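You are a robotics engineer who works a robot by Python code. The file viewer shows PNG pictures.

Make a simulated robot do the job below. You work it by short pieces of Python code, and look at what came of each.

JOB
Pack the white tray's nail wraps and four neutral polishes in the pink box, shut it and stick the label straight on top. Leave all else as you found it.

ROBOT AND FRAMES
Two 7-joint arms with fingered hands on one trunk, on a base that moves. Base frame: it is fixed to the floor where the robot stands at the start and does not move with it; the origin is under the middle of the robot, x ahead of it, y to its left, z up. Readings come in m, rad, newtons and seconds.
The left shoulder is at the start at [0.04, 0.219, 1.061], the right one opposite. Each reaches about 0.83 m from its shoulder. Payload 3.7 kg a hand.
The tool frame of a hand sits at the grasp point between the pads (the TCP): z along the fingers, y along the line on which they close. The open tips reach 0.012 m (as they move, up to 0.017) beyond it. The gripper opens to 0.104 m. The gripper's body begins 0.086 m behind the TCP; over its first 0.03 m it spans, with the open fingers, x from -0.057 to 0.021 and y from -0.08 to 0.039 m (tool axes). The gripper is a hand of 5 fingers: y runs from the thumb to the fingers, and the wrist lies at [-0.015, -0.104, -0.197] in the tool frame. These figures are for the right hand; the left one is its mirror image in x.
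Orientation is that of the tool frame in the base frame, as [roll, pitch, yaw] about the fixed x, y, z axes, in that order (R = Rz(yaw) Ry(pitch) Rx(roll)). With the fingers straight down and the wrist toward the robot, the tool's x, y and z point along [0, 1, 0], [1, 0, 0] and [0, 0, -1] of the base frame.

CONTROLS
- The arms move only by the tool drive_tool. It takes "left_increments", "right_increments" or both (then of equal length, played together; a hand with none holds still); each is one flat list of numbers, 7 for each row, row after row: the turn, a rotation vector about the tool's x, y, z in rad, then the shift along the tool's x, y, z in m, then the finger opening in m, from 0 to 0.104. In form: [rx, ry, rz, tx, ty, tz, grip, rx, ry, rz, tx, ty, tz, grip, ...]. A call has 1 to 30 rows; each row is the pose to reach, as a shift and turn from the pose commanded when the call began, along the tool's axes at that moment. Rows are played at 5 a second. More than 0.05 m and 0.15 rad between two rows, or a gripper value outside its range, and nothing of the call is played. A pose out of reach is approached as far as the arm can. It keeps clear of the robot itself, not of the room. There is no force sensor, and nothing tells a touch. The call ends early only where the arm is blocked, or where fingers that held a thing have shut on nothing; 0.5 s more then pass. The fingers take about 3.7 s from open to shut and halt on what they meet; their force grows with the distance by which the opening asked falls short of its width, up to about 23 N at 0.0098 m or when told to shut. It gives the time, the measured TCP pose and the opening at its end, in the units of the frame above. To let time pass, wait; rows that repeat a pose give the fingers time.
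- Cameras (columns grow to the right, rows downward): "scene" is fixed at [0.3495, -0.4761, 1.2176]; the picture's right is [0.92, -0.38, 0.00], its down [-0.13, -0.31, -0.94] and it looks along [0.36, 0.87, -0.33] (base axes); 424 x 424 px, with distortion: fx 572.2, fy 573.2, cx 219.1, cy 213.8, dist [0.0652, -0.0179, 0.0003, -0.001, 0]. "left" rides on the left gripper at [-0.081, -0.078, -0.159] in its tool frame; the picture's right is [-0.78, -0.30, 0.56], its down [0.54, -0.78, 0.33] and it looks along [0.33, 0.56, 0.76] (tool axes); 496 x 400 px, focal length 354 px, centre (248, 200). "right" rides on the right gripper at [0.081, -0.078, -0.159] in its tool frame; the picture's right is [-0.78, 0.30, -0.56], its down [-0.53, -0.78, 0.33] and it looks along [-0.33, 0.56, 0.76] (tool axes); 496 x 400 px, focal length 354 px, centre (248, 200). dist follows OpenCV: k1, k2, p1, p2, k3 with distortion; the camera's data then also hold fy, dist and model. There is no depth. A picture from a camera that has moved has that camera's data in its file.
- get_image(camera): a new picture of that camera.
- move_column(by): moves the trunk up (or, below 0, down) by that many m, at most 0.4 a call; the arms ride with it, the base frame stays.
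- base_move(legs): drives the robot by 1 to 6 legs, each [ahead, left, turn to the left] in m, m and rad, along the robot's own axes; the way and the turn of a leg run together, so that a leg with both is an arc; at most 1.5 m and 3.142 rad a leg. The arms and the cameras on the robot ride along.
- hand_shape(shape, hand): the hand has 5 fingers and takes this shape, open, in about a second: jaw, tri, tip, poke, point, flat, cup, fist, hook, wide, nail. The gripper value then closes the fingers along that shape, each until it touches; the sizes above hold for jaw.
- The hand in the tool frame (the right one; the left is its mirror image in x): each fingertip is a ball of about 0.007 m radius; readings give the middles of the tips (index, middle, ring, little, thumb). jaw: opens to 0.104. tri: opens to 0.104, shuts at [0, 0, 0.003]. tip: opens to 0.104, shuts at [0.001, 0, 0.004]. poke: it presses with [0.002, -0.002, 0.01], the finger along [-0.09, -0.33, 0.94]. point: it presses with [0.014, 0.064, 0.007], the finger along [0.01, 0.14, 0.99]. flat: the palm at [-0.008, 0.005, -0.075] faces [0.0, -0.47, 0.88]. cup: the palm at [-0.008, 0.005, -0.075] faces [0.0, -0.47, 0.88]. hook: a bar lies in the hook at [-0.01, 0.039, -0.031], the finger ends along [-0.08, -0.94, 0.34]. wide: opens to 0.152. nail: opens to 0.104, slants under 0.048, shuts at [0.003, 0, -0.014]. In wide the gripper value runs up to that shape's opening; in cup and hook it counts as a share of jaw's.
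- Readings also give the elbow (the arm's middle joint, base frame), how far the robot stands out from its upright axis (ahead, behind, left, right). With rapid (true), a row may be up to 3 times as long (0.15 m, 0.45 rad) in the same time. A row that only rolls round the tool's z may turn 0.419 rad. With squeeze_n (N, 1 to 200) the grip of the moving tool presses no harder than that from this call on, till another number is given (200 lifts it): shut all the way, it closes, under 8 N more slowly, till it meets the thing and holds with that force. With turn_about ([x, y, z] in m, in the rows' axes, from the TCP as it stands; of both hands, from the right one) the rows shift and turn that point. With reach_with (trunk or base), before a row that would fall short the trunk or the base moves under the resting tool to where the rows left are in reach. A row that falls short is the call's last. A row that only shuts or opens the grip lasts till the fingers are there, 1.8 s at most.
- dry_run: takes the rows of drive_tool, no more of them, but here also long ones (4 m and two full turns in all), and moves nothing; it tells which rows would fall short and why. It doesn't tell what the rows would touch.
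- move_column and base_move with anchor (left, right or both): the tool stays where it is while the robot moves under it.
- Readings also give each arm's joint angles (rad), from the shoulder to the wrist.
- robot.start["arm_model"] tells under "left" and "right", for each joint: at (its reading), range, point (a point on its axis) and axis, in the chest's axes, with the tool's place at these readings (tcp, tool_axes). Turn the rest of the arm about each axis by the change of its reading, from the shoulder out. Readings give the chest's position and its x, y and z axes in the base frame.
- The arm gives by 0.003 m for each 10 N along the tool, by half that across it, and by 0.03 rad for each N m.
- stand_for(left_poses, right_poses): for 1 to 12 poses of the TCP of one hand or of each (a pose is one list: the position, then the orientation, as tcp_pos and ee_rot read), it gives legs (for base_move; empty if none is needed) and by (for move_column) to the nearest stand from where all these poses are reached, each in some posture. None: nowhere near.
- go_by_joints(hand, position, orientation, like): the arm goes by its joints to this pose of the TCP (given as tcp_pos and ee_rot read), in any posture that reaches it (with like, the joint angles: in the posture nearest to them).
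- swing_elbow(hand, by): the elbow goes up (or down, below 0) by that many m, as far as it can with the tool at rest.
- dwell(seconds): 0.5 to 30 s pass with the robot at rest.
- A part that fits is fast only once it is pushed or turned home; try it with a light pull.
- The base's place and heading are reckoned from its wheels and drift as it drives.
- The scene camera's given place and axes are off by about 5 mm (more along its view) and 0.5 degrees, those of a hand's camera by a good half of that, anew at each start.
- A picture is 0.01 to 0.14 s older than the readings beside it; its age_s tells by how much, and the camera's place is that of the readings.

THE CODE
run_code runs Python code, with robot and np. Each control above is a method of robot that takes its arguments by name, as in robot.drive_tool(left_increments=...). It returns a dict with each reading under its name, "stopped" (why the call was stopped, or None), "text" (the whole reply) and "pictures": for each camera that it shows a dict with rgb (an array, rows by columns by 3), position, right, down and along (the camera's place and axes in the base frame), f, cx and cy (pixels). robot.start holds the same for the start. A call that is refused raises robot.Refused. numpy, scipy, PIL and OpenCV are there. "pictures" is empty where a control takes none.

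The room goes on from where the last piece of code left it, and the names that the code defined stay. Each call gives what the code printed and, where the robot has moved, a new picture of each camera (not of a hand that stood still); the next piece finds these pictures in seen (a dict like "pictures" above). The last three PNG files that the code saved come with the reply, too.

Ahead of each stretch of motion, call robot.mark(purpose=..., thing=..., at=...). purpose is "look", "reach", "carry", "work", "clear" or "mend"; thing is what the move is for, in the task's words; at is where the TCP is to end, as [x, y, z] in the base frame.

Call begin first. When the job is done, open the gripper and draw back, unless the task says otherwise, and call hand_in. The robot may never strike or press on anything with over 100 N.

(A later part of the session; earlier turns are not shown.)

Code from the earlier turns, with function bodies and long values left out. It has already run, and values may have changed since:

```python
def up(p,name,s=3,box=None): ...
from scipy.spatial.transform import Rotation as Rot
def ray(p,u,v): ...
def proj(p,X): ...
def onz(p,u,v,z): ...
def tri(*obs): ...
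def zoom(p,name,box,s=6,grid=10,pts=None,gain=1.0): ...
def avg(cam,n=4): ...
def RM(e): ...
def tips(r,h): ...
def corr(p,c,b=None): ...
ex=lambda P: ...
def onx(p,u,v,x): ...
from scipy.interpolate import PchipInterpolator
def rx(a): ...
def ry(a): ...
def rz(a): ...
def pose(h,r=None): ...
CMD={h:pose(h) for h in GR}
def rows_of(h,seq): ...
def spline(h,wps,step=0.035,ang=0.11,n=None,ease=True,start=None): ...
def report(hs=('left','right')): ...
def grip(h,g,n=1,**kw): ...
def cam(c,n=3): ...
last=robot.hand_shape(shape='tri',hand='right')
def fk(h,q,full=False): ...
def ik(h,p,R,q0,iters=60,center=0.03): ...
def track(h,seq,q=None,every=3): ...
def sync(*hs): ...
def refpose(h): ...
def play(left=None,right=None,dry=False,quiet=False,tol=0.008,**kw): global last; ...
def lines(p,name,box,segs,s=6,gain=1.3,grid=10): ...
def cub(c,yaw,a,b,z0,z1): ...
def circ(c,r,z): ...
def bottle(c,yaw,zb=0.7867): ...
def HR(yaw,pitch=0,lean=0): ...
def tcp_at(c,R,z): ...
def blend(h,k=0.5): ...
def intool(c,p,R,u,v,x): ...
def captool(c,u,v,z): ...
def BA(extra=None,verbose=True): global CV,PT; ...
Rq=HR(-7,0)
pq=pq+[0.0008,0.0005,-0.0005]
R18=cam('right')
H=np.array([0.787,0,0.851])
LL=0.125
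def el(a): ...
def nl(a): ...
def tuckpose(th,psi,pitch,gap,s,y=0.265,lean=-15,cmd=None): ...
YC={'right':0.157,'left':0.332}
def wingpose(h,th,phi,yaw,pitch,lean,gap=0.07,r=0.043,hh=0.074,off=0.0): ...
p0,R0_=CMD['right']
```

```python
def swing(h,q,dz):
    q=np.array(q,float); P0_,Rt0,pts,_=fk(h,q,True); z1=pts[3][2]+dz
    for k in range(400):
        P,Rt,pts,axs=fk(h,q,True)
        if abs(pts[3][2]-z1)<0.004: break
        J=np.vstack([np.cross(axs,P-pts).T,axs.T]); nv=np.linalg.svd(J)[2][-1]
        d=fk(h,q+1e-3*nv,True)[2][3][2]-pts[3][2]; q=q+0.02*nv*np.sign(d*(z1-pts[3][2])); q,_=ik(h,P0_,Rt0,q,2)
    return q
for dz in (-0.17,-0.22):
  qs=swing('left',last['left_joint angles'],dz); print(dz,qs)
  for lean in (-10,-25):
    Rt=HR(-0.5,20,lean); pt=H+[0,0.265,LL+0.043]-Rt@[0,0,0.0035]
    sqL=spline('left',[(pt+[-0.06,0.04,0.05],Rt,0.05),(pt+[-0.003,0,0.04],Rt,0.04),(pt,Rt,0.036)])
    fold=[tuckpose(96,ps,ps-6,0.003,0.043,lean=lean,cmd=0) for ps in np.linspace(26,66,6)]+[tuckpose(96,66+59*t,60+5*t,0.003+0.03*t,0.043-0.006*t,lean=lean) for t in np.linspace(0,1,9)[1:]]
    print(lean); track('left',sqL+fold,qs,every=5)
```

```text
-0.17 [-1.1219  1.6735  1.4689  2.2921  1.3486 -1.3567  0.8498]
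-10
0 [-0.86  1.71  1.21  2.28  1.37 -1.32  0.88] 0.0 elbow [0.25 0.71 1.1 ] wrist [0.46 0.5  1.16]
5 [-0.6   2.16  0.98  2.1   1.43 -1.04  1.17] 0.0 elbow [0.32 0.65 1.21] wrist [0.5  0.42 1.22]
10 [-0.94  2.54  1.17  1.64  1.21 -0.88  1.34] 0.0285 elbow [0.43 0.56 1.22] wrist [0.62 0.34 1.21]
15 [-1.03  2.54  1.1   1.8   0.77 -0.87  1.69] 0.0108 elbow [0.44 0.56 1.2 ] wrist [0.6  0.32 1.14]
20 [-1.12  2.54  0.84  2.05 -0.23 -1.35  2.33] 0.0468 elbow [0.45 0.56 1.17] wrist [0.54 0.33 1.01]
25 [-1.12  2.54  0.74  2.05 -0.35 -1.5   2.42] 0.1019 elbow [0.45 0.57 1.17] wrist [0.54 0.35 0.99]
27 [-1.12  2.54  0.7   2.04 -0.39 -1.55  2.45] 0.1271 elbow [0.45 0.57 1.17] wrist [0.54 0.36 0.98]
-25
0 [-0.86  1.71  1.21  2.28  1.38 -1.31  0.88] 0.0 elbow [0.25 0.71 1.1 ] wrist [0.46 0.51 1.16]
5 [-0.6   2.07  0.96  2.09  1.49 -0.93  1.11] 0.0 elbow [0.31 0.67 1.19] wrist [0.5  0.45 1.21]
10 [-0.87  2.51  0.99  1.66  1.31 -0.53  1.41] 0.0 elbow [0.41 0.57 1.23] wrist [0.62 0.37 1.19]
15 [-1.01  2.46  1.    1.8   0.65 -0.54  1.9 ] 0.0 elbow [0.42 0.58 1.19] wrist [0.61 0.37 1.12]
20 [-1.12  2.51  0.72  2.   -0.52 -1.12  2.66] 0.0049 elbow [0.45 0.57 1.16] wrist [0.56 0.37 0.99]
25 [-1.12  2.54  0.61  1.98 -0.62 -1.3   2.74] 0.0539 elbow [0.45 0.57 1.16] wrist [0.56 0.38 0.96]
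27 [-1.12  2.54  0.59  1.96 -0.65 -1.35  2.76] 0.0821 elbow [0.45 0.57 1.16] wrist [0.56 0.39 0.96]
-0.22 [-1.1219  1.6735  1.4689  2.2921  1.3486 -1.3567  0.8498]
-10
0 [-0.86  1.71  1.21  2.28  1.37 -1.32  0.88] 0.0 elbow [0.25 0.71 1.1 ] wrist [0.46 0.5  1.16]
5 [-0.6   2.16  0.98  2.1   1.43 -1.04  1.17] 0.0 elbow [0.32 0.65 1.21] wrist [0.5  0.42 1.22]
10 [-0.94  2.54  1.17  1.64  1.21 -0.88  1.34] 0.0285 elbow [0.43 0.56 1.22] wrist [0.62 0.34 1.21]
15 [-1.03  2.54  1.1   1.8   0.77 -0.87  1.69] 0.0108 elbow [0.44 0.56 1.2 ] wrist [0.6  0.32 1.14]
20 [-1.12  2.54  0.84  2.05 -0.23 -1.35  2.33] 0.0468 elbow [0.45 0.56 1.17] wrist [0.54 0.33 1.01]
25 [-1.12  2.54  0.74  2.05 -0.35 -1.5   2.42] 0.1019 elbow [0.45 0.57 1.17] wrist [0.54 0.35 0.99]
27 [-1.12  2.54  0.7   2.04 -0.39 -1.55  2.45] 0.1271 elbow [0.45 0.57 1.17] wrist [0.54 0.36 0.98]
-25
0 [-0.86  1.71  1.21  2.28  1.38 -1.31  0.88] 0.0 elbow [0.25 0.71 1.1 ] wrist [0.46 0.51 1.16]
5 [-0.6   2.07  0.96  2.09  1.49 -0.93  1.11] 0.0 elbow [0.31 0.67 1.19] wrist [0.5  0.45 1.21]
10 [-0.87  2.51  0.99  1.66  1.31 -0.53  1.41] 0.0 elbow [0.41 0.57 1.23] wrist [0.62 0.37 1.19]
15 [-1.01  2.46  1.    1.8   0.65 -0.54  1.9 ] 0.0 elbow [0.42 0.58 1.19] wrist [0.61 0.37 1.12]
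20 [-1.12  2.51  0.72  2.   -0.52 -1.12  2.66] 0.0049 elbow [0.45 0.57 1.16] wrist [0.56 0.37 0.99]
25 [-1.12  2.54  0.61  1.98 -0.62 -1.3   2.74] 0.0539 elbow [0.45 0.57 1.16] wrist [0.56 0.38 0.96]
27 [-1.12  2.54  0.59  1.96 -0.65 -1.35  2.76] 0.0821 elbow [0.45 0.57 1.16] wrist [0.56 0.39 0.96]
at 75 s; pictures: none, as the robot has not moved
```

```python
lean=-20
Rt=HR(-0.5,20,lean); pt=H+[0,0.265,LL+0.043]-Rt@[0,0,0.0035]
pre=pt+[-0.06,0.035,0.055]
for q0 in ([1.5,0.7,-1.2,1.7,1.3,-1.0,1.2],[1.8,0.7,-1.5,1.7,1.3,-1.0,1.2]):
    qn,e=ik('left',pre,Rt,q0,80); print(qn,e)
    qa=np.array(last['left_joint angles'])
    for t in np.linspace(0,1,7):
        P,R,pts,_=fk('left',qa+t*(qn-qa),True); print(round(t,2),P,R[:,2],pts[3])
    sqL=spline('left',[(pt+[-0.003,0,0.04],Rt,0.04),(pt,Rt,0.036)],start=(pre,Rt,0.104))
    fold=[tuckpose(96,ps,ps-6,0.003,0.043,lean=lean,cmd=0) for ps in np.linspace(26,66,6)]+[tuckpose(96,66+59*t,60+5*t,0.003+0.03*t,0.043-0.006*t,lean=lean) for t in np.linspace(0,1,9)[1:]]
    track('left',sqL+fold,qn,every=4)
```

```text
[ 1.7143  0.8287 -1.2567  1.8705  1.082  -1.1584  1.1699] 3.0050066763133595e-16
0.0 [0.5562 0.4943 0.9544] [-0.0002  0.0014 -1.    ] [0.2302 0.7012 1.1485]
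0.17 [0.5786 0.5203 0.9622] [ 0.0974 -0.158  -0.9826] [0.2149 0.7123 1.0973]
0.33 [0.6084 0.5158 0.9648] [ 0.173  -0.3048 -0.9366] [0.2314 0.7128 1.0483]
0.5 [0.6453 0.4817 0.9741] [ 0.2135 -0.4144 -0.8847] [0.2741 0.7028 1.0169]
0.67 [0.6816 0.4256 0.9973] [ 0.2288 -0.466  -0.8547] [0.3312 0.6827 1.014 ]
0.83 [0.709  0.3605 1.0332] [ 0.2508 -0.4446 -0.8599] [0.3871 0.6538 1.0435]
1.0 [0.7259 0.3012 1.0771] [ 0.3184 -0.3448 -0.883 ] [0.4264 0.6175 1.1014]
0 [ 1.71  0.81 -1.26  1.85  1.08 -1.15  1.17] 0.0 elbow [0.43 0.61 1.1 ] wrist [0.57 0.38 1.21]
4 [ 1.71  0.71 -1.28  1.72  1.05 -1.12  1.15] 0.0 elbow [0.45 0.59 1.1 ] wrist [0.6  0.36 1.21]
8 [ 1.68  0.65 -1.3   1.64  1.01 -1.08  1.13] 0.0 elbow [0.46 0.57 1.1 ] wrist [0.62 0.35 1.19]
12 [ 1.54  0.73 -1.33  1.81  0.71 -0.98  1.3 ] 0.0 elbow [0.45 0.59 1.06] wrist [0.6  0.35 1.13]
16 [ 1.12  0.79 -1.24  2.02 -0.36 -0.86  1.7 ] 0.0 elbow [0.42 0.61 0.97] wrist [0.55 0.35 1.  ]
20 [ 0.99  0.78 -1.21  2.02 -0.54 -0.84  1.75] 0.0 elbow [0.4  0.61 0.94] wrist [0.54 0.35 0.96]
24 [ 0.87  0.75 -1.16  1.97 -0.73 -0.8   1.83] 0.0 elbow [0.39 0.6  0.91] wrist [0.54 0.35 0.93]
[ 1.8293  0.8475 -1.4071  1.8705  1.1199 -1.0824  1.2127] 2.6173526520744597e-16
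0.0 [0.5562 0.4943 0.9544] [-0.0002  0.0014 -1.    ] [0.2302 0.7012 1.1485]
0.17 [0.5787 0.5186 0.9615] [ 0.0974 -0.1711 -0.9804] [0.2142 0.7122 1.098 ]
0.33 [0.6091 0.5108 0.9642] [ 0.1725 -0.3283 -0.9287] [0.2312 0.7129 1.0502]
0.5 [0.6464 0.473  0.9746] [ 0.2094 -0.4422 -0.8721] [0.2749 0.7032 1.0217]
0.67 [0.6818 0.4149 0.9988] [ 0.2203 -0.4907 -0.843 ] [0.3319 0.6839 1.0237]
0.83 [0.7081 0.352  1.0344] [ 0.2428 -0.4595 -0.8543] [0.385  0.656  1.0594]
1.0 [0.7259 0.3012 1.0771] [ 0.3184 -0.3448 -0.883 ] [0.4177 0.6213 1.1232]
0 [ 1.82  0.83 -1.4   1.85  1.11 -1.08  1.21] 0.0 elbow [0.42 0.62 1.12] wrist [0.57 0.38 1.21]
4 [ 1.79  0.72 -1.4   1.72  1.08 -1.06  1.19] 0.0 elbow [0.45 0.59 1.12] wrist [0.6  0.36 1.21]
8 [ 1.75  0.67 -1.4   1.64  1.05 -1.03  1.17] 0.0 elbow [0.46 0.58 1.11] wrist [0.62 0.35 1.19]
12 [ 1.61  0.74 -1.41  1.81  0.72 -0.94  1.35] 0.0 elbow [0.45 0.59 1.08] wrist [0.6  0.35 1.13]
16 [ 1.18  0.8  -1.32  2.02 -0.37 -0.88  1.75] 0.0 elbow [0.42 0.61 0.98] wrist [0.55 0.35 1.  ]
20 [ 1.04  0.8  -1.27  2.02 -0.55 -0.87  1.8 ] 0.0 elbow [0.41 0.61 0.95] wrist [0.54 0.35 0.96]
24 [ 0.92  0.77 -1.23  1.97 -0.74 -0.82  1.87] 0.0 elbow [0.4  0.6  0.92] wrist [0.54 0.35 0.93]
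at 75 s; pictures: none, as the robot has not moved
```

```python
blend('right',0.5); p0,R0_=CMD['right']
pw=np.array([0.74,0.04,0.935]); Rw=HR(-10,0,62)
sq=spline('right',[(p0+[0,0,0.04],R0_,0.02),([0.715,0.13,0.915],HR(-8,0,22),0.04),(pw,Rw,0.07)])
robot.mark(purpose="clear",thing="pink box's right side flap",at=list(map(float,pw)))
play(right=sq)
robot.mark(purpose="reach",thing="pink box's front flap",at=list(map(float,pt)))
last=robot.hand_shape(shape='tri',hand='left')
def eul(R): return [float(x) for x in Rot.from_matrix(R).as_euler('xyz')]
last=robot.go_by_joints(hand='left',position=list(map(float,pre)),orientation=eul(Rt),like=[1.78,0.84,-1.34,1.87,1.1,-1.12,1.19])
print(last['text']); sync('left')
```

```text
>> right joints allow a turn about the tool's z of: [2.618, -0.175]
right tcp [0.7417 0.0398 0.9348] err mm [ 1.7 -0.2 -0.2] rot err [-0.2 -0.1  0.4] gap 0.0713 q [1.257, 1.021, -1.304, 1.777, -1.813, 0.415, -1.794] elbow [0.3756, -0.3015, 1.0069]
clock: 84.7
left_tcp_pos: [0.726, 0.3013, 1.0763]
left_ee_rot: [2.775, 0.329, 1.442]
left_finger_gap: 0.1019
left_shape: tri
left_fingertips: [[-0.0089, 0.0579, 0.0029], [0.0085, 0.0588, 0.0034], [0.0252, -0.0067, -0.0548], [0.036, -0.0082, -0.0613], [-0.0002, -0.0599, 0.0021]]
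left_joint angles: [1.742, 0.833, -1.281, 1.869, 1.094, -1.152, 1.178]
left_elbow: [0.4249, 0.6166, 1.1057]
right_tcp_pos: [0.7396, 0.0399, 0.9335]
right_ee_rot: [3.14, -1.08, 1.407]
right_finger_gap: 0.0713
right_shape: tri
right_fingertips: [[0.0091, 0.041, 0.0035], [-0.0082, 0.0421, 0.0039], [-0.0245, -0.0067, -0.0551], [-0.0372, -0.0091, -0.062], [0.0001, -0.0428, 0.0023]]
right_joint angles: [1.257, 1.023, -1.304, 1.78, -1.815, 0.417, -1.791]
right_elbow: [0.3756, -0.3015, 1.0069]
trunk travel left (down, up): [-0.298, 0.174]
robot x, y, heading: [0.1603, 0.1773, -0.003]
stands out: [0.645, 0.399, 0.512, 0.552]
chest position: [0.1619, 0.1773, 1.0602]
chest axes: [[1.0, -0.0001, -0.0019], [0.0001, 1.0, 0.0003], [0.0019, -0.0003, 1.0]]
at 85 s; pictures: scene, right, left
```

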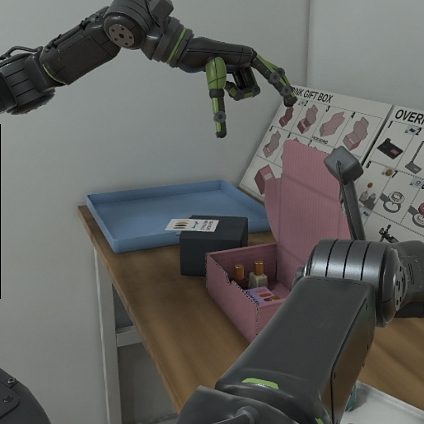

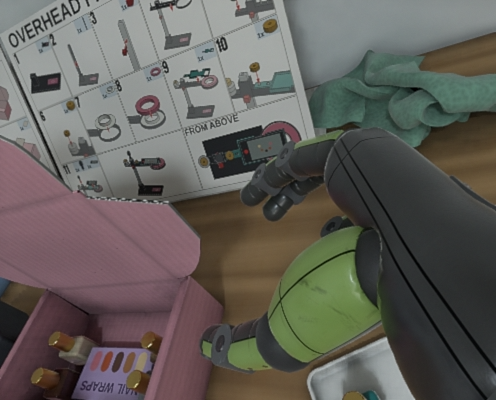

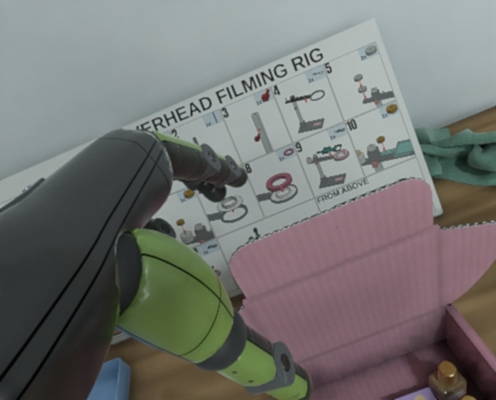

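```python
BX=dict(dx=0.,dy=0.,yaw=-0.5)
def bw(p): return (np.array(p)-[0.723,0.245,0])@rz(BX['yaw']).T+[0.723+BX['dx'],0.245+BX['dy'],0]
def lidmodel(th,psi,fl,fr,body=True):
    Y=lambda y:np.array([0,y,0.]); sg=[]
    C=H+LL*el(th); yr,yl=YC['right'],YC['left']
    sg.append([H+Y(yr),H+Y(yl),C+Y(yl),C+Y(yr),H+Y(yr)])
    e=el(th-psi); sg.append([C+Y(y)+s*e for y,s in [(yr+.002,0),(yr+.004,.042),(yr+.011,.055),(yr+.026,.061),(yl-.026,.061),(yl-.011,.055),(yl-.004,.042),(yl-.002,0)]])
    for y,s,f in((yr,-1,fr),(yl,1,fl)):
        f=np.radians(f); e=np.cos(f)*Y(s)-np.sin(f)*nl(th)
        sg.append([H+Y(y)+r*e+h*el(th) for r,h in[(0,0),(.017,.005),(.028,.012),(.042,.025),(.053,.04),(.058,.055),(.058,.098),(0,.119)]])
    if body: sg+=cub([0.7235,0.245],0,0.13,0.2,0.7833,0.852)
    return [bw(s) for s in sg]
def show(*a,cams=('scene','right','left'),sbox=(170,90,400,360),extra=[],gain=1.4):
    global C
    C={c:cam(c) for c in cams}
    sg=(lidmodel(*a) if a else [])+extra
    for c,f in zip(cams,'abc'):
        if c=='scene': lines(C[c],f+'.png',sbox,sg,4.5,gain=gain,grid=20)
        else: lines(C[c],f+'.png',(0,0,496,400),sg,2.5,gain=gain,grid=20)
show(90,0,0,0)
```

```text
at 85 s; pictures: a.png, b.png, c.png
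```

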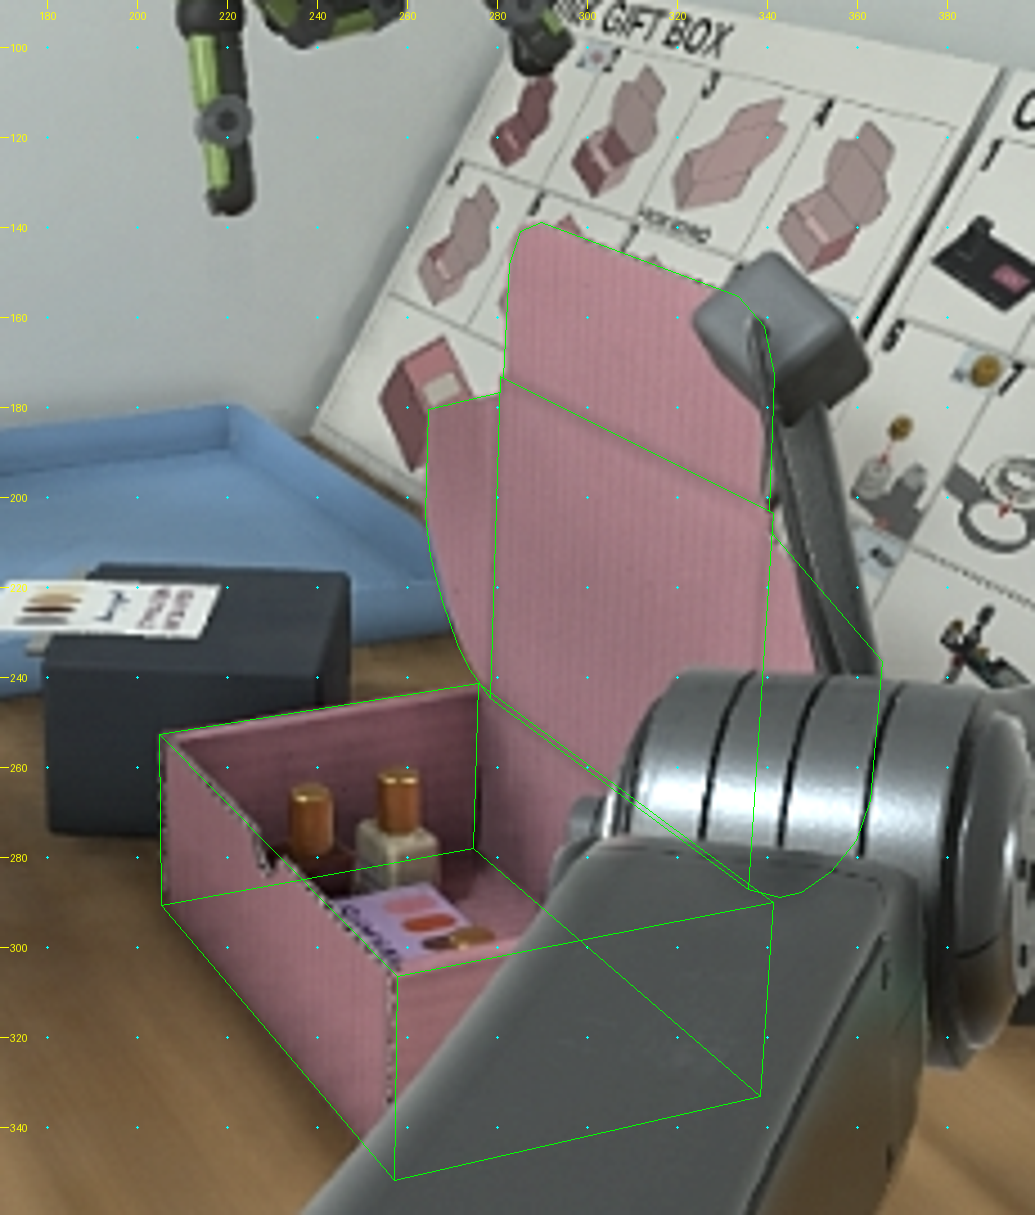

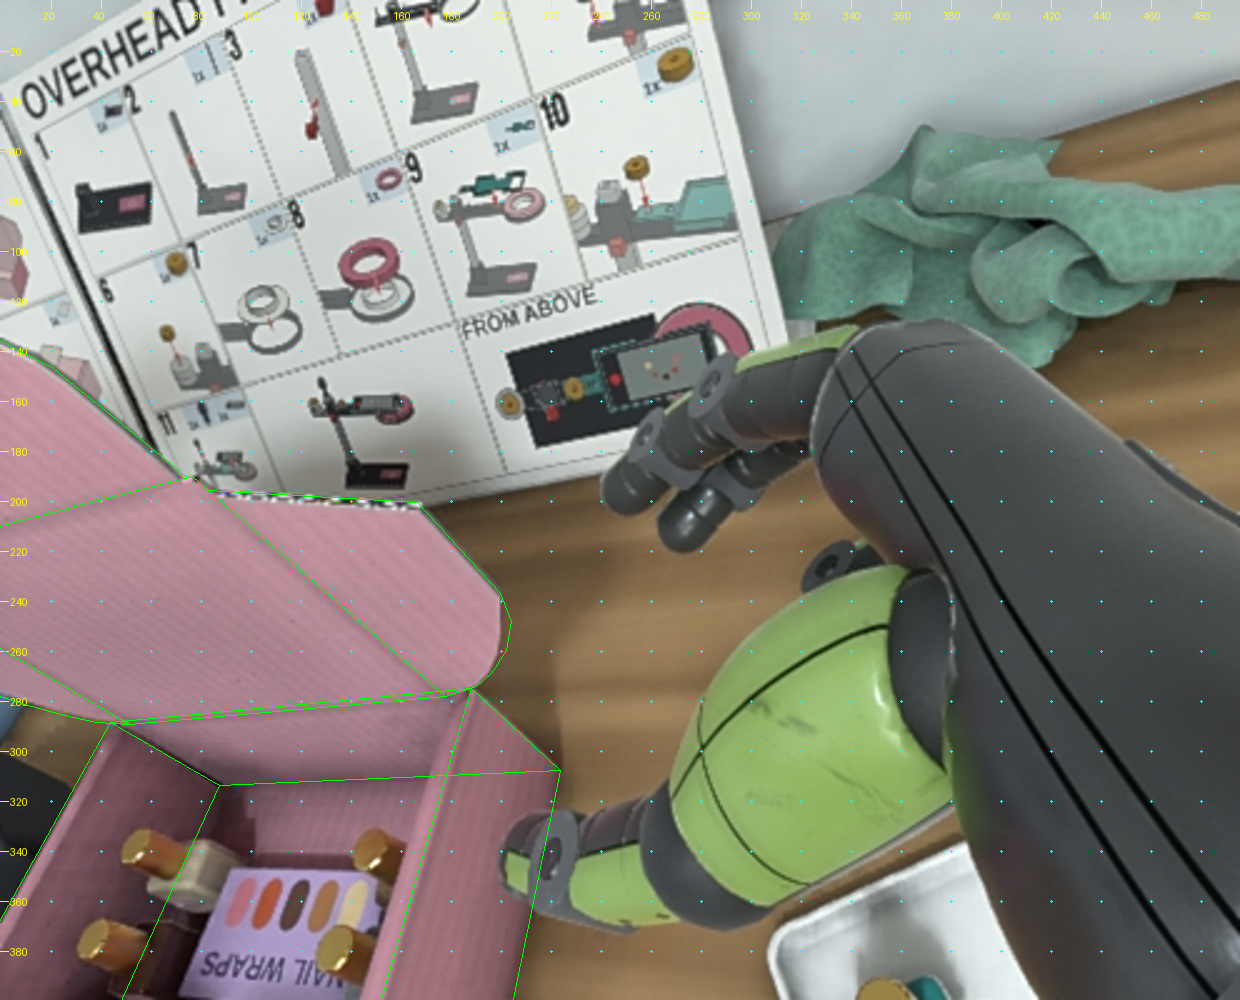

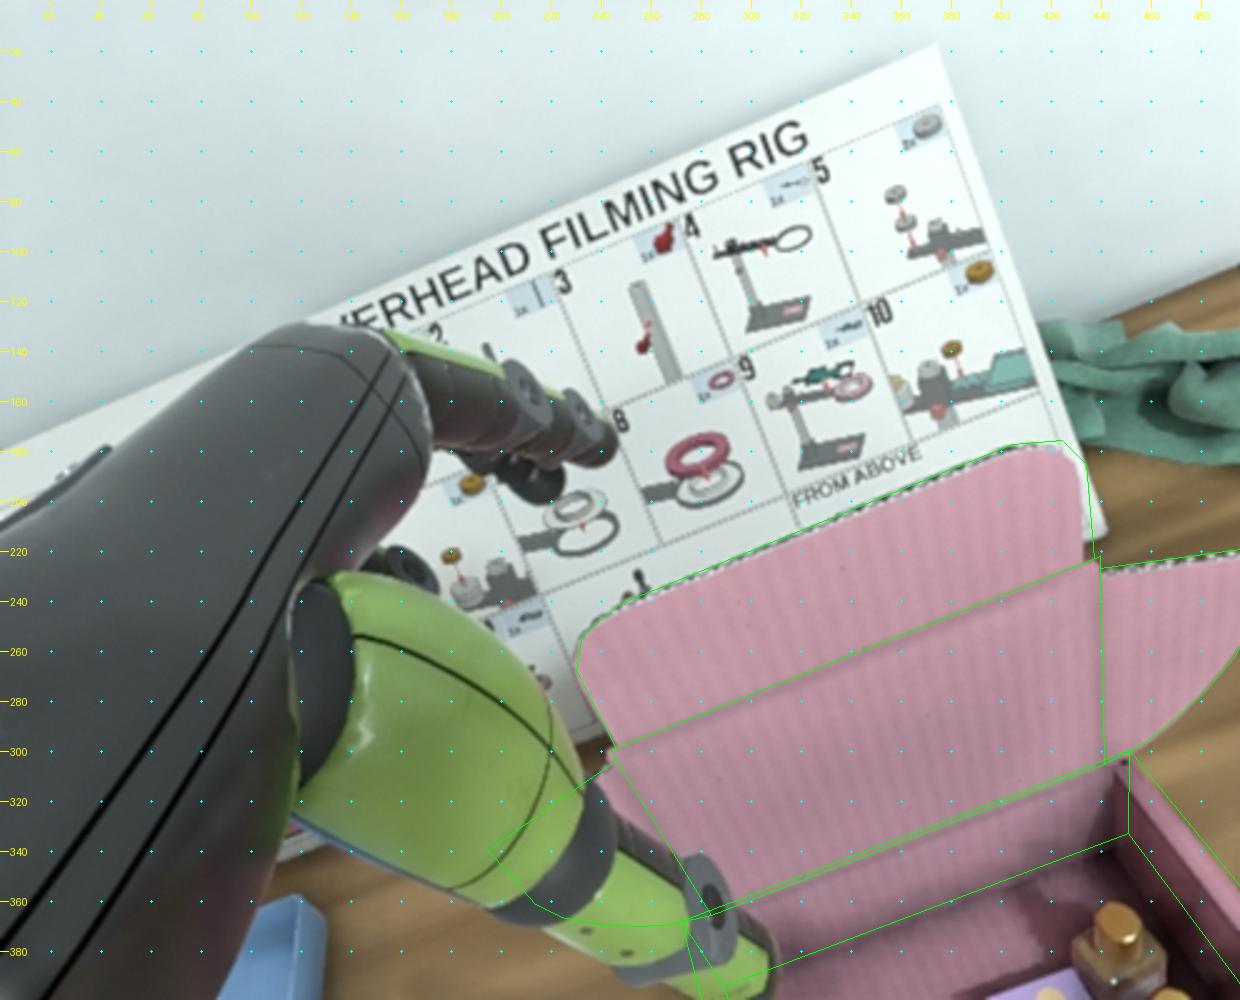

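```python
pt=H+[-0.0005,0.265,LL+0.041]-Rt@[0,0,0.0035]
sq=spline('left',[(pt+[-0.004,0.004,0.03],Rt,0.045),(pt,Rt,0.025)],n=13)
play(left=sq,tol=0.004)
robot.mark(purpose="work",thing="pink box's front flap",at=list(map(float,tuckpose(96,66,60,0.003,0.043,lean=-20)[0])))
grip('left',0.0,1,squeeze_n=16)
print(last['left_fingertips'])
show(96,26,0,0)
```

```text
>> left joints allow a turn about the tool's z of: [2.094, -2.269]
left tcp [0.7845 0.2646 1.0192] err mm [-0.9 -1.6 -0.9] rot err [ 0.1  0.  -0.3] gap 0.0259 q [1.616, 0.674, -1.326, 1.682, 0.939, -1.031, 1.176] elbow [0.461, 0.5792, 1.0782]
>> left joints allow a turn about the tool's z of: [2.094, -2.269]
left tcp [0.7845 0.2646 1.0189] err mm [-0.9 -1.6 -1.2] rot err [ 0.2  0.1 -0.2] gap 0.0017 q [1.616, 0.672, -1.326, 1.682, 0.939, -1.033, 1.176] elbow [0.461, 0.5792, 1.0782]
[[-0.0088, 0.0062, 0.0038], [0.0089, 0.0051, 0.0024], [0.0255, -0.0073, -0.0609], [0.0352, -0.0083, -0.0671], [0.0001, -0.0068, 0.002]]
at 90 s; pictures: scene, left, a.png, b.png, c.png
```

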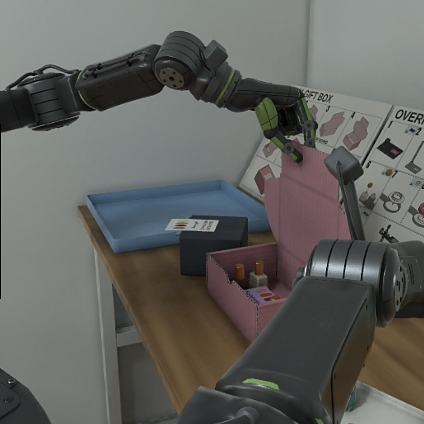

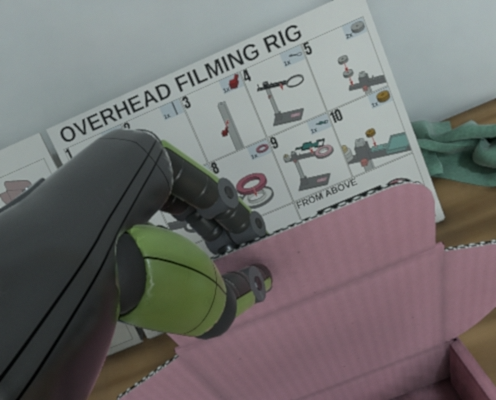

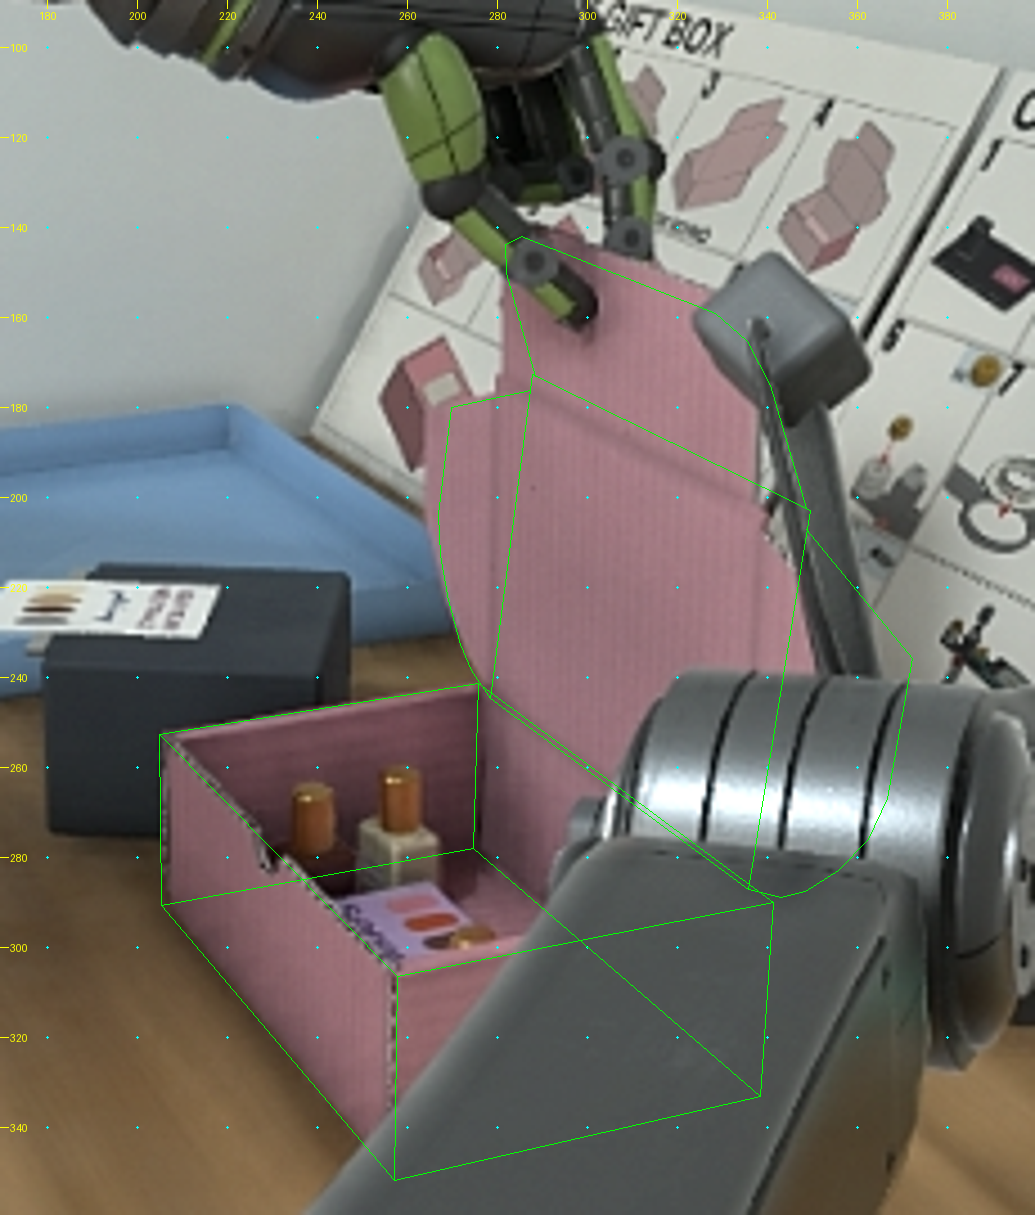

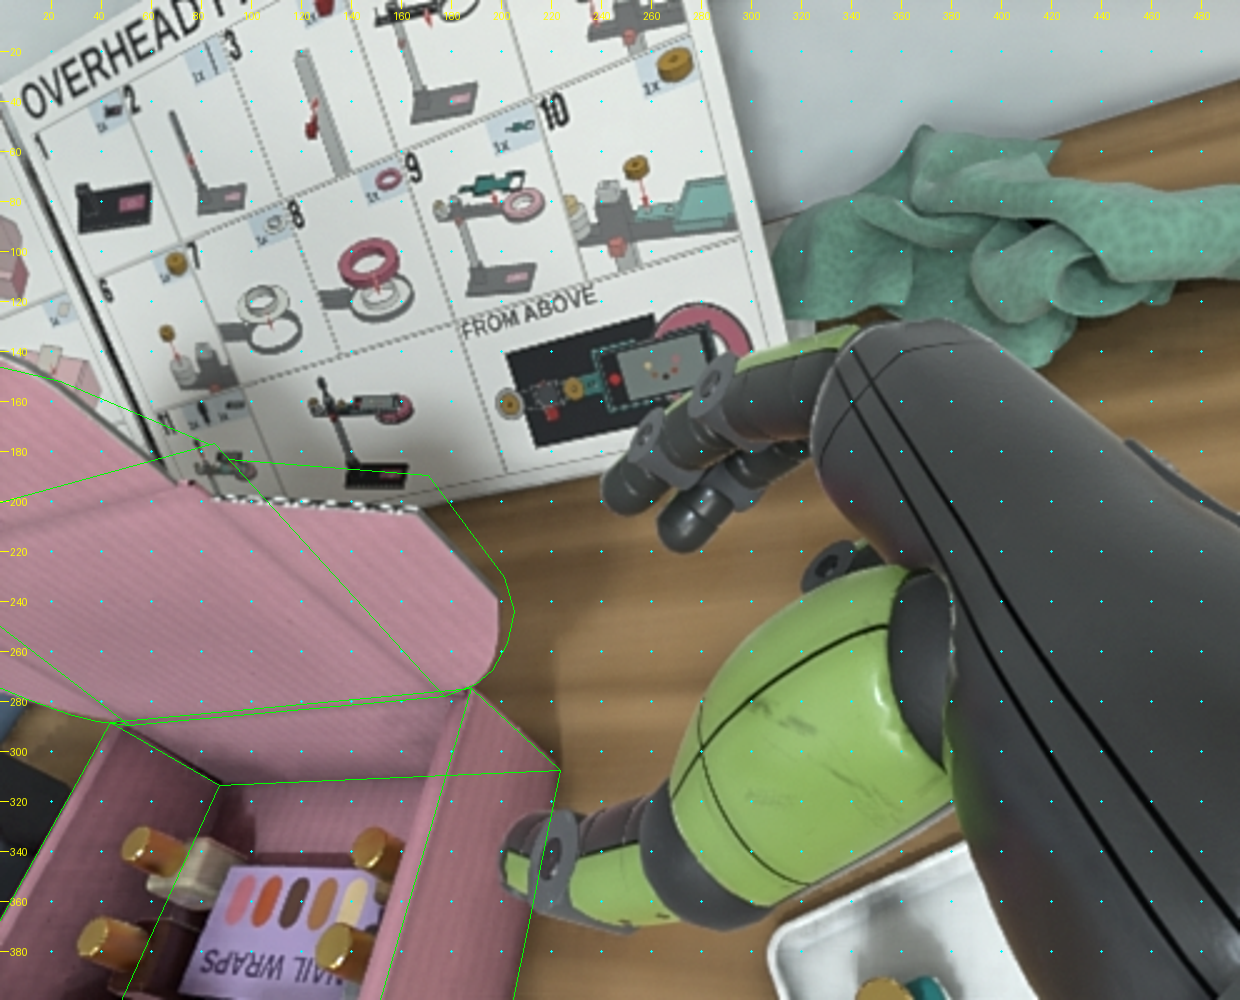

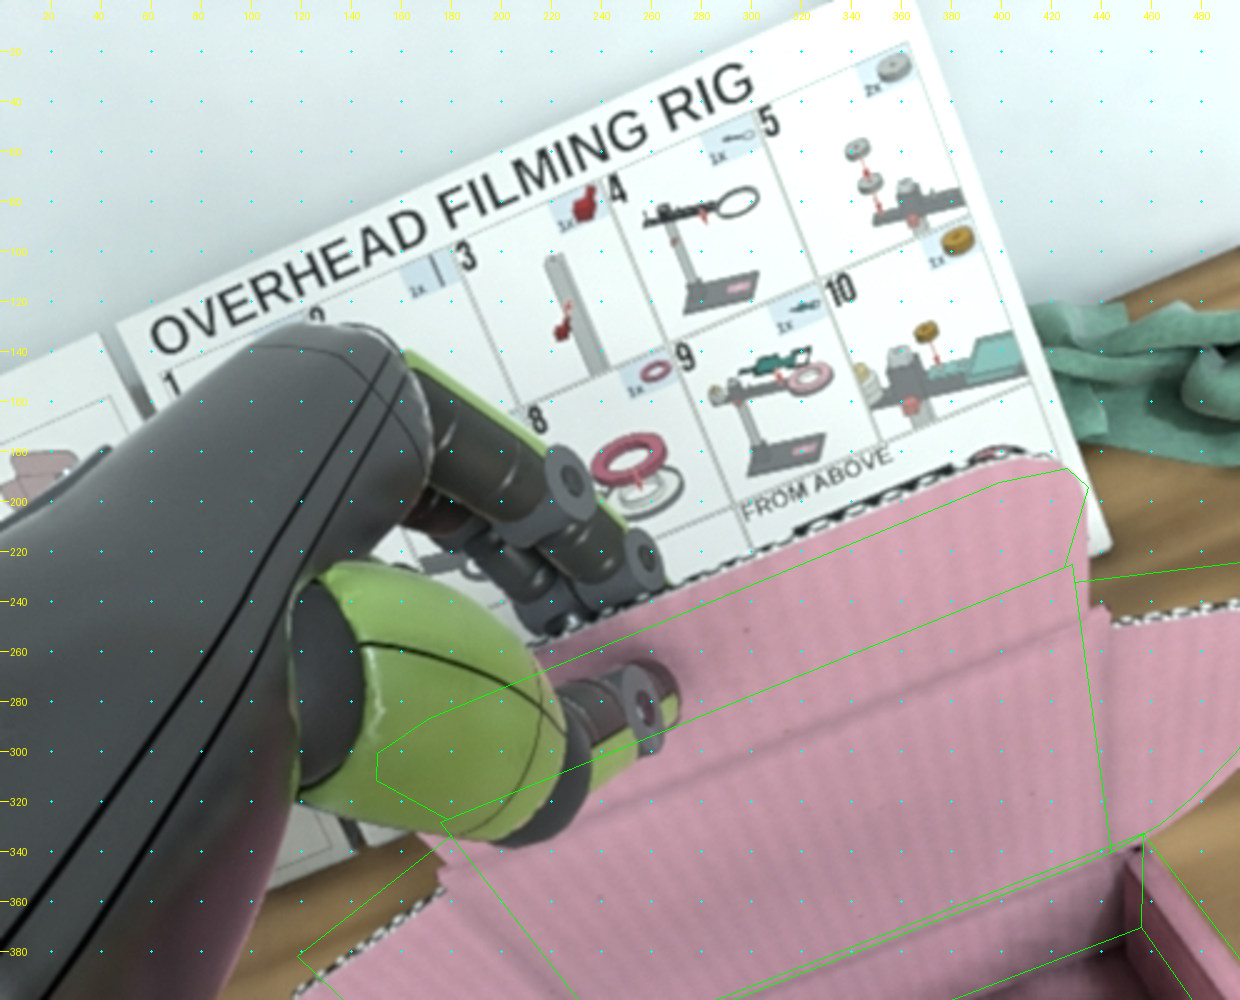

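```python
def pinchpose(th,psi,pitch,s=0.041,y=0.265,lean=-20):
    R=HR(-0.5,pitch,lean); return (H+[0,y,0]+LL*el(th)+s*el(th-psi)-R@[0,0,0.0035],R,0.0)
K=np.array([(89.5,1,20),(89,10,32),(92,26,42),(94,46,52),(96,68,62)],float)
f=PchipInterpolator(np.linspace(0,1,5),K)
sq=[pinchpose(*f(t)) for t in np.linspace(0,1,11)[1:]]
play(left=sq,tol=0.005)
print(last['left_fingertips'])
show(96,68,0,0)
```

```text
STOPPED None clock: 92.3
left_tcp_pos: [0.7594, 0.2665, 1.0043]
left_ee_rot: [2.025, 0.162, 1.242]
left_finger_gap: 0.0014
left_shape: tri
left_fingertips: [[-0.0119, 0.0069, 0.0038], [0.0084, 0.0056, 0.0033], [0.0253, -0.005, -0.067], [0.0364, -0.0053, -0.0702], [-0.0018, -0.0056, 0.0008]]
left_joint angles: [1.127, 0.796, -1.257, 2.014, -0.431, -0.846, 1.745]
left_elbow: [0.4158, 0.6111, 0.9672]
right_tcp_pos: [0.74, 0.0398, 0.9355]
right_ee_rot: [3.136, -1.08, 1.41]
right_finger_gap: 0.0713
right_shape: tri
right_fingertips: [[0.0091, 0.041, 0.0035], [-0.0082, 0.0421, 0.0039], [-0.0245, -0.0067, -0.0551], [-0.0372, -0.0091, -0.062], [0.0001, -0.0428, 0.0023]]
right_joint angles: [1.257, 1.021, -1.306, 1.777, -1.813, 0.415, -1.794]
right_elbow: [0.3783, -0.303, 1.0102]
left joints allow a turn about the tool's z of: [5.585, -2.094]
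trunk travel left (down, up): [-0.298, 0.174]
robot x, y, heading: [0.1602, 0.1773, -0.003]
stands out: [0.644, 0.4, 0.502, 0.552]
chest position: [0.1612, 0.1789, 1.0606]
chest axes: [[1.0, -0.0001, -0.0003], [0.0001, 1.0, 0.0006], [0.0003, -0.0006, 1.0]]
left tcp [0.7594 0.2665 1.0043] err mm [-1.6  0.3  8.2] rot err [-0.2 -0.5 -0.4] gap 0.0014 q [1.127, 0.796, -1.257, 2.014, -0.431, -0.846, 1.745] elbow [0.4158, 0.6111, 0.9672]
Traceback (most recent call last):
  File "code43", line 7, in <module>
    play(left=sq,tol=0.005)
    ~~~~^^^^^^^^^^^^^^^^^^^
  File "code15", line 22, in play
    raise RuntimeError('stopped')
RuntimeError: stopped
at 92 s; pictures: scene, left
```

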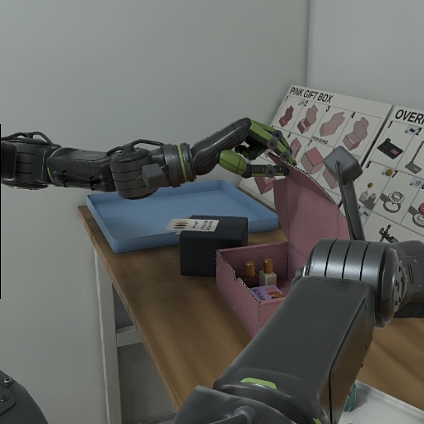

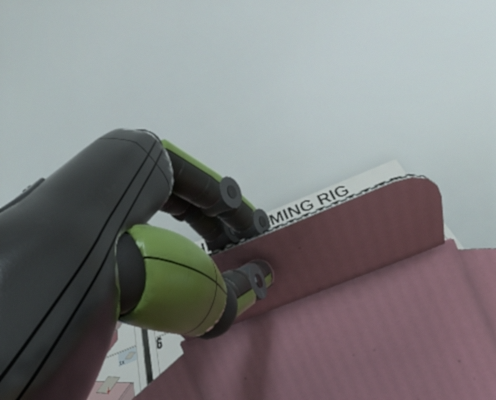

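```python
show(90,45,0,0)
r=robot.get_image(camera='left'); print(r['text'])
```

```text
taken
at 92 s; pictures: a.png, b.png, c.png
```

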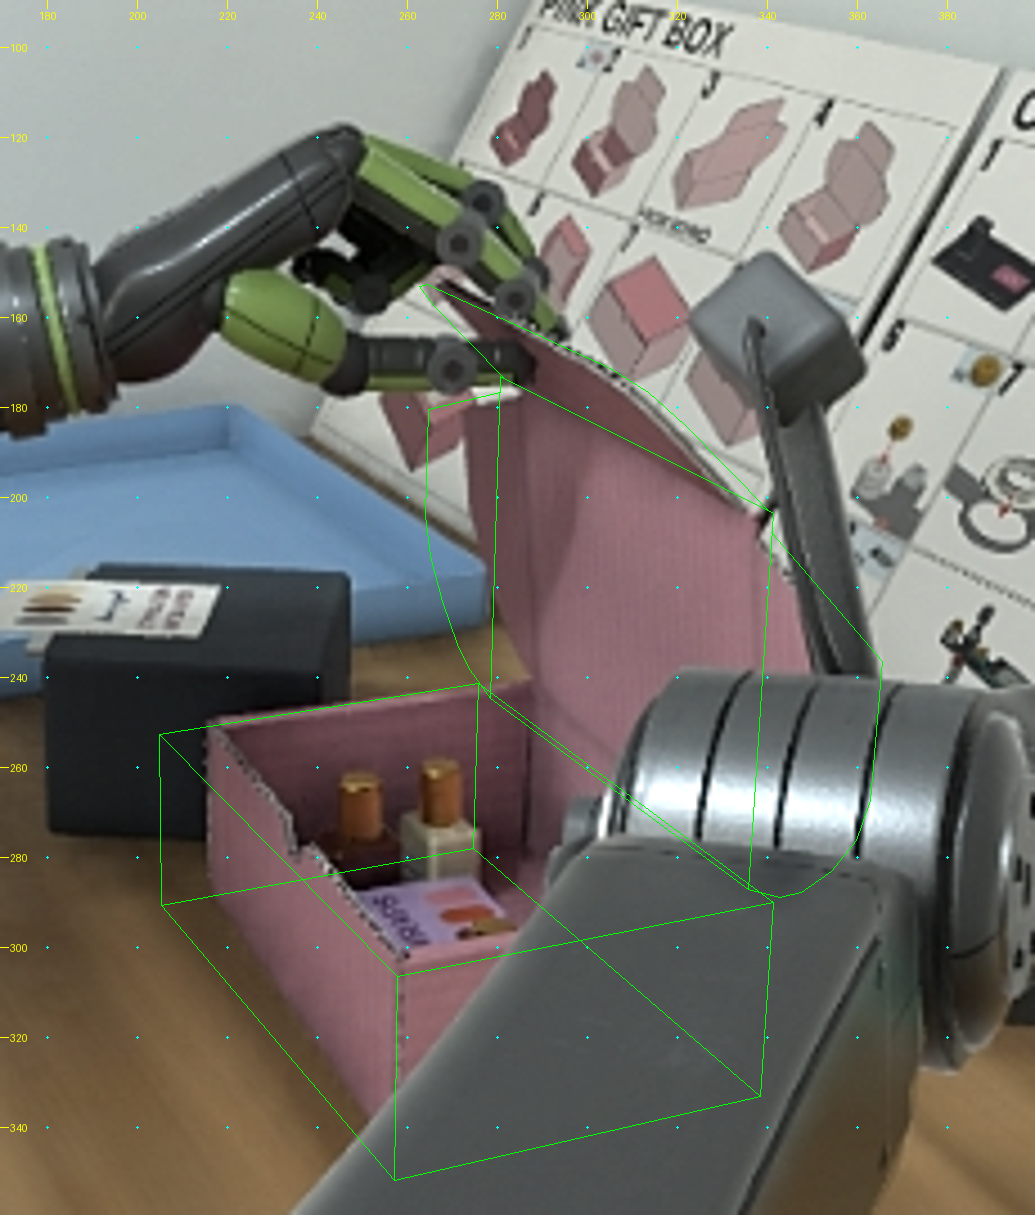

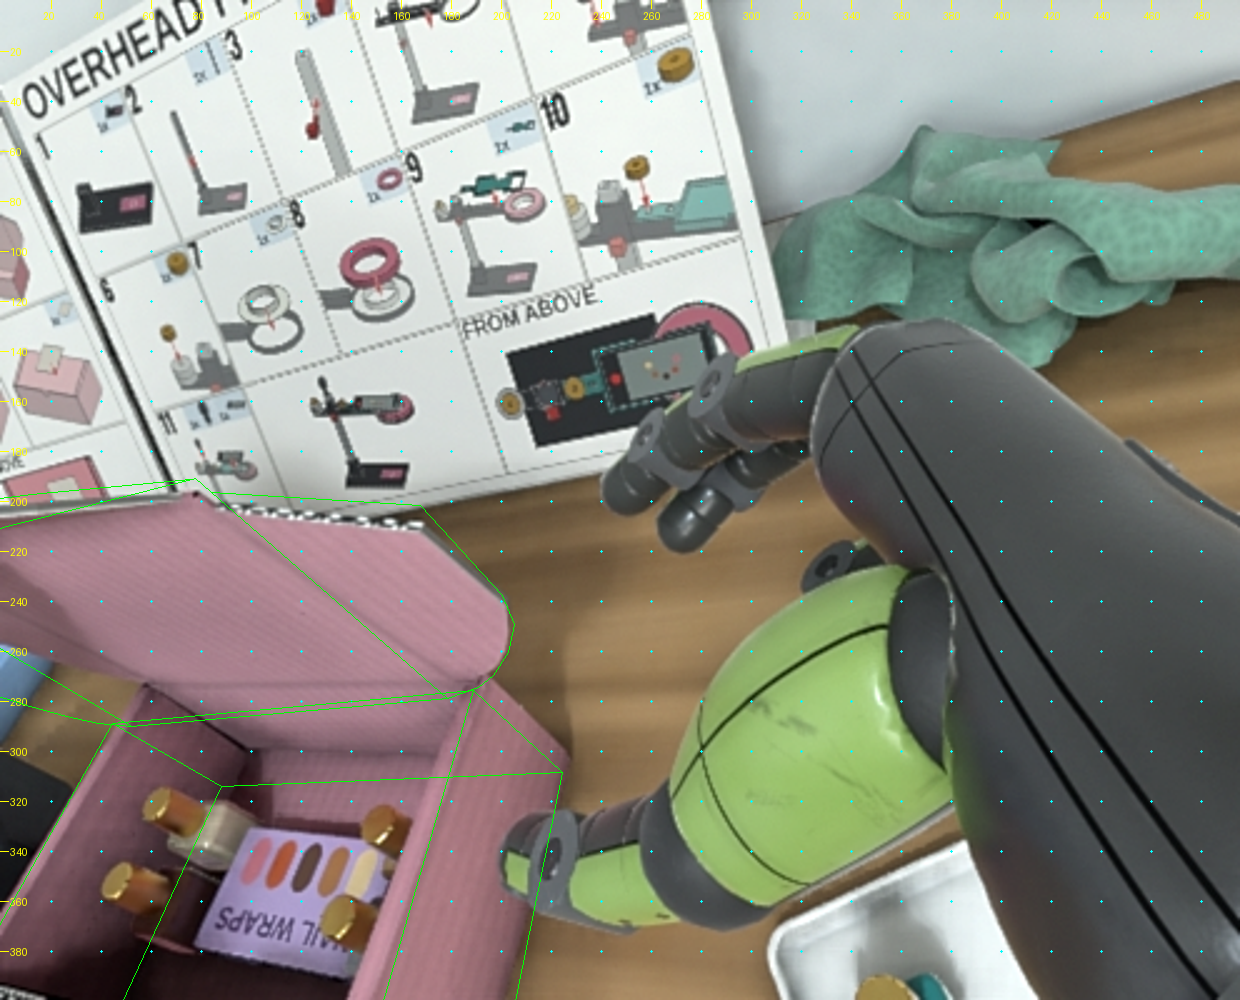

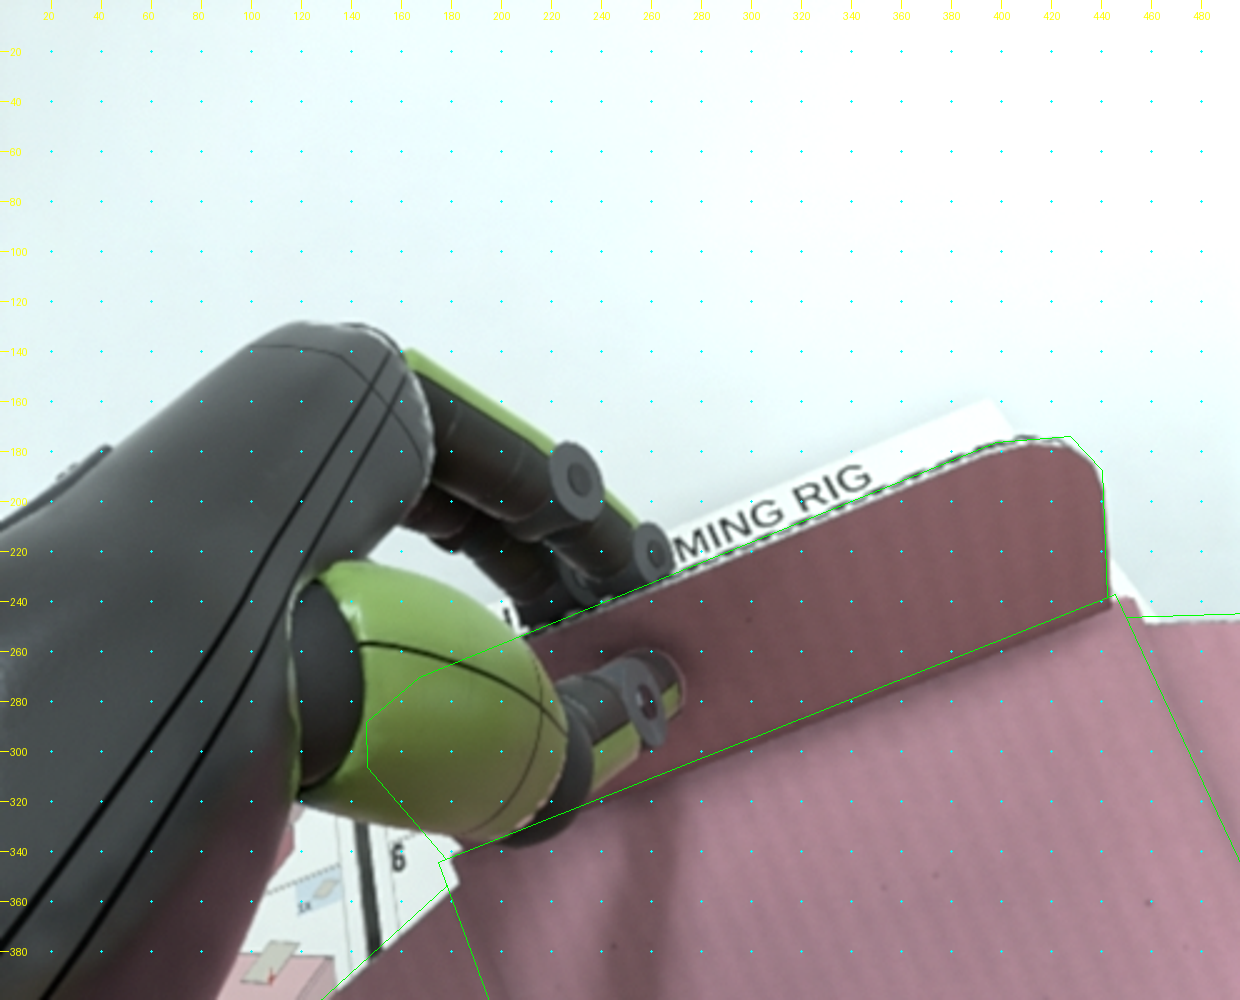

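```python
zoom(C['scene'],'a.png',(200,225,310,345),10,gain=1.5)
zoom(C['right'],'b.png',(0,180,240,400),5.5,gain=1.5)
cs,cr=C['scene'],C['right']
print('FLt',onz(cs,215.7,249.5,.852),'FLb',onz(cs,216,287,.7833),'FRt',onz(cs,259.5,303.5,.852))
print('BLt',onz(cr,56,273,.852),onz(cs,287,240,.852),'BRt',onz(cr,194.5,270.5,.852),'BRb',onz(cr,227.5,302,.7833))
print(tri((cs,267.5,259),(cr,63,321)),tri((cs,249.5,262.5),(cr,47,352.5)))
```

```text
FLt [0.6807 0.3511 0.852 ] FLb [0.6809 0.3514 0.7833] FRt [0.6635 0.1524 0.852 ]
BLt [0.8093 0.3398 0.852 ] [0.8103 0.3428 0.852 ] BRt [0.7926 0.1399 0.852 ] BRb [0.7944 0.1424 0.7833]
(array([0.7557, 0.3068, 0.8389]), [0.0014, 0.0014]) (array([0.7243, 0.3102, 0.8369]), [0.001, 0.001])
at 92 s; pictures: a.png, b.png
```

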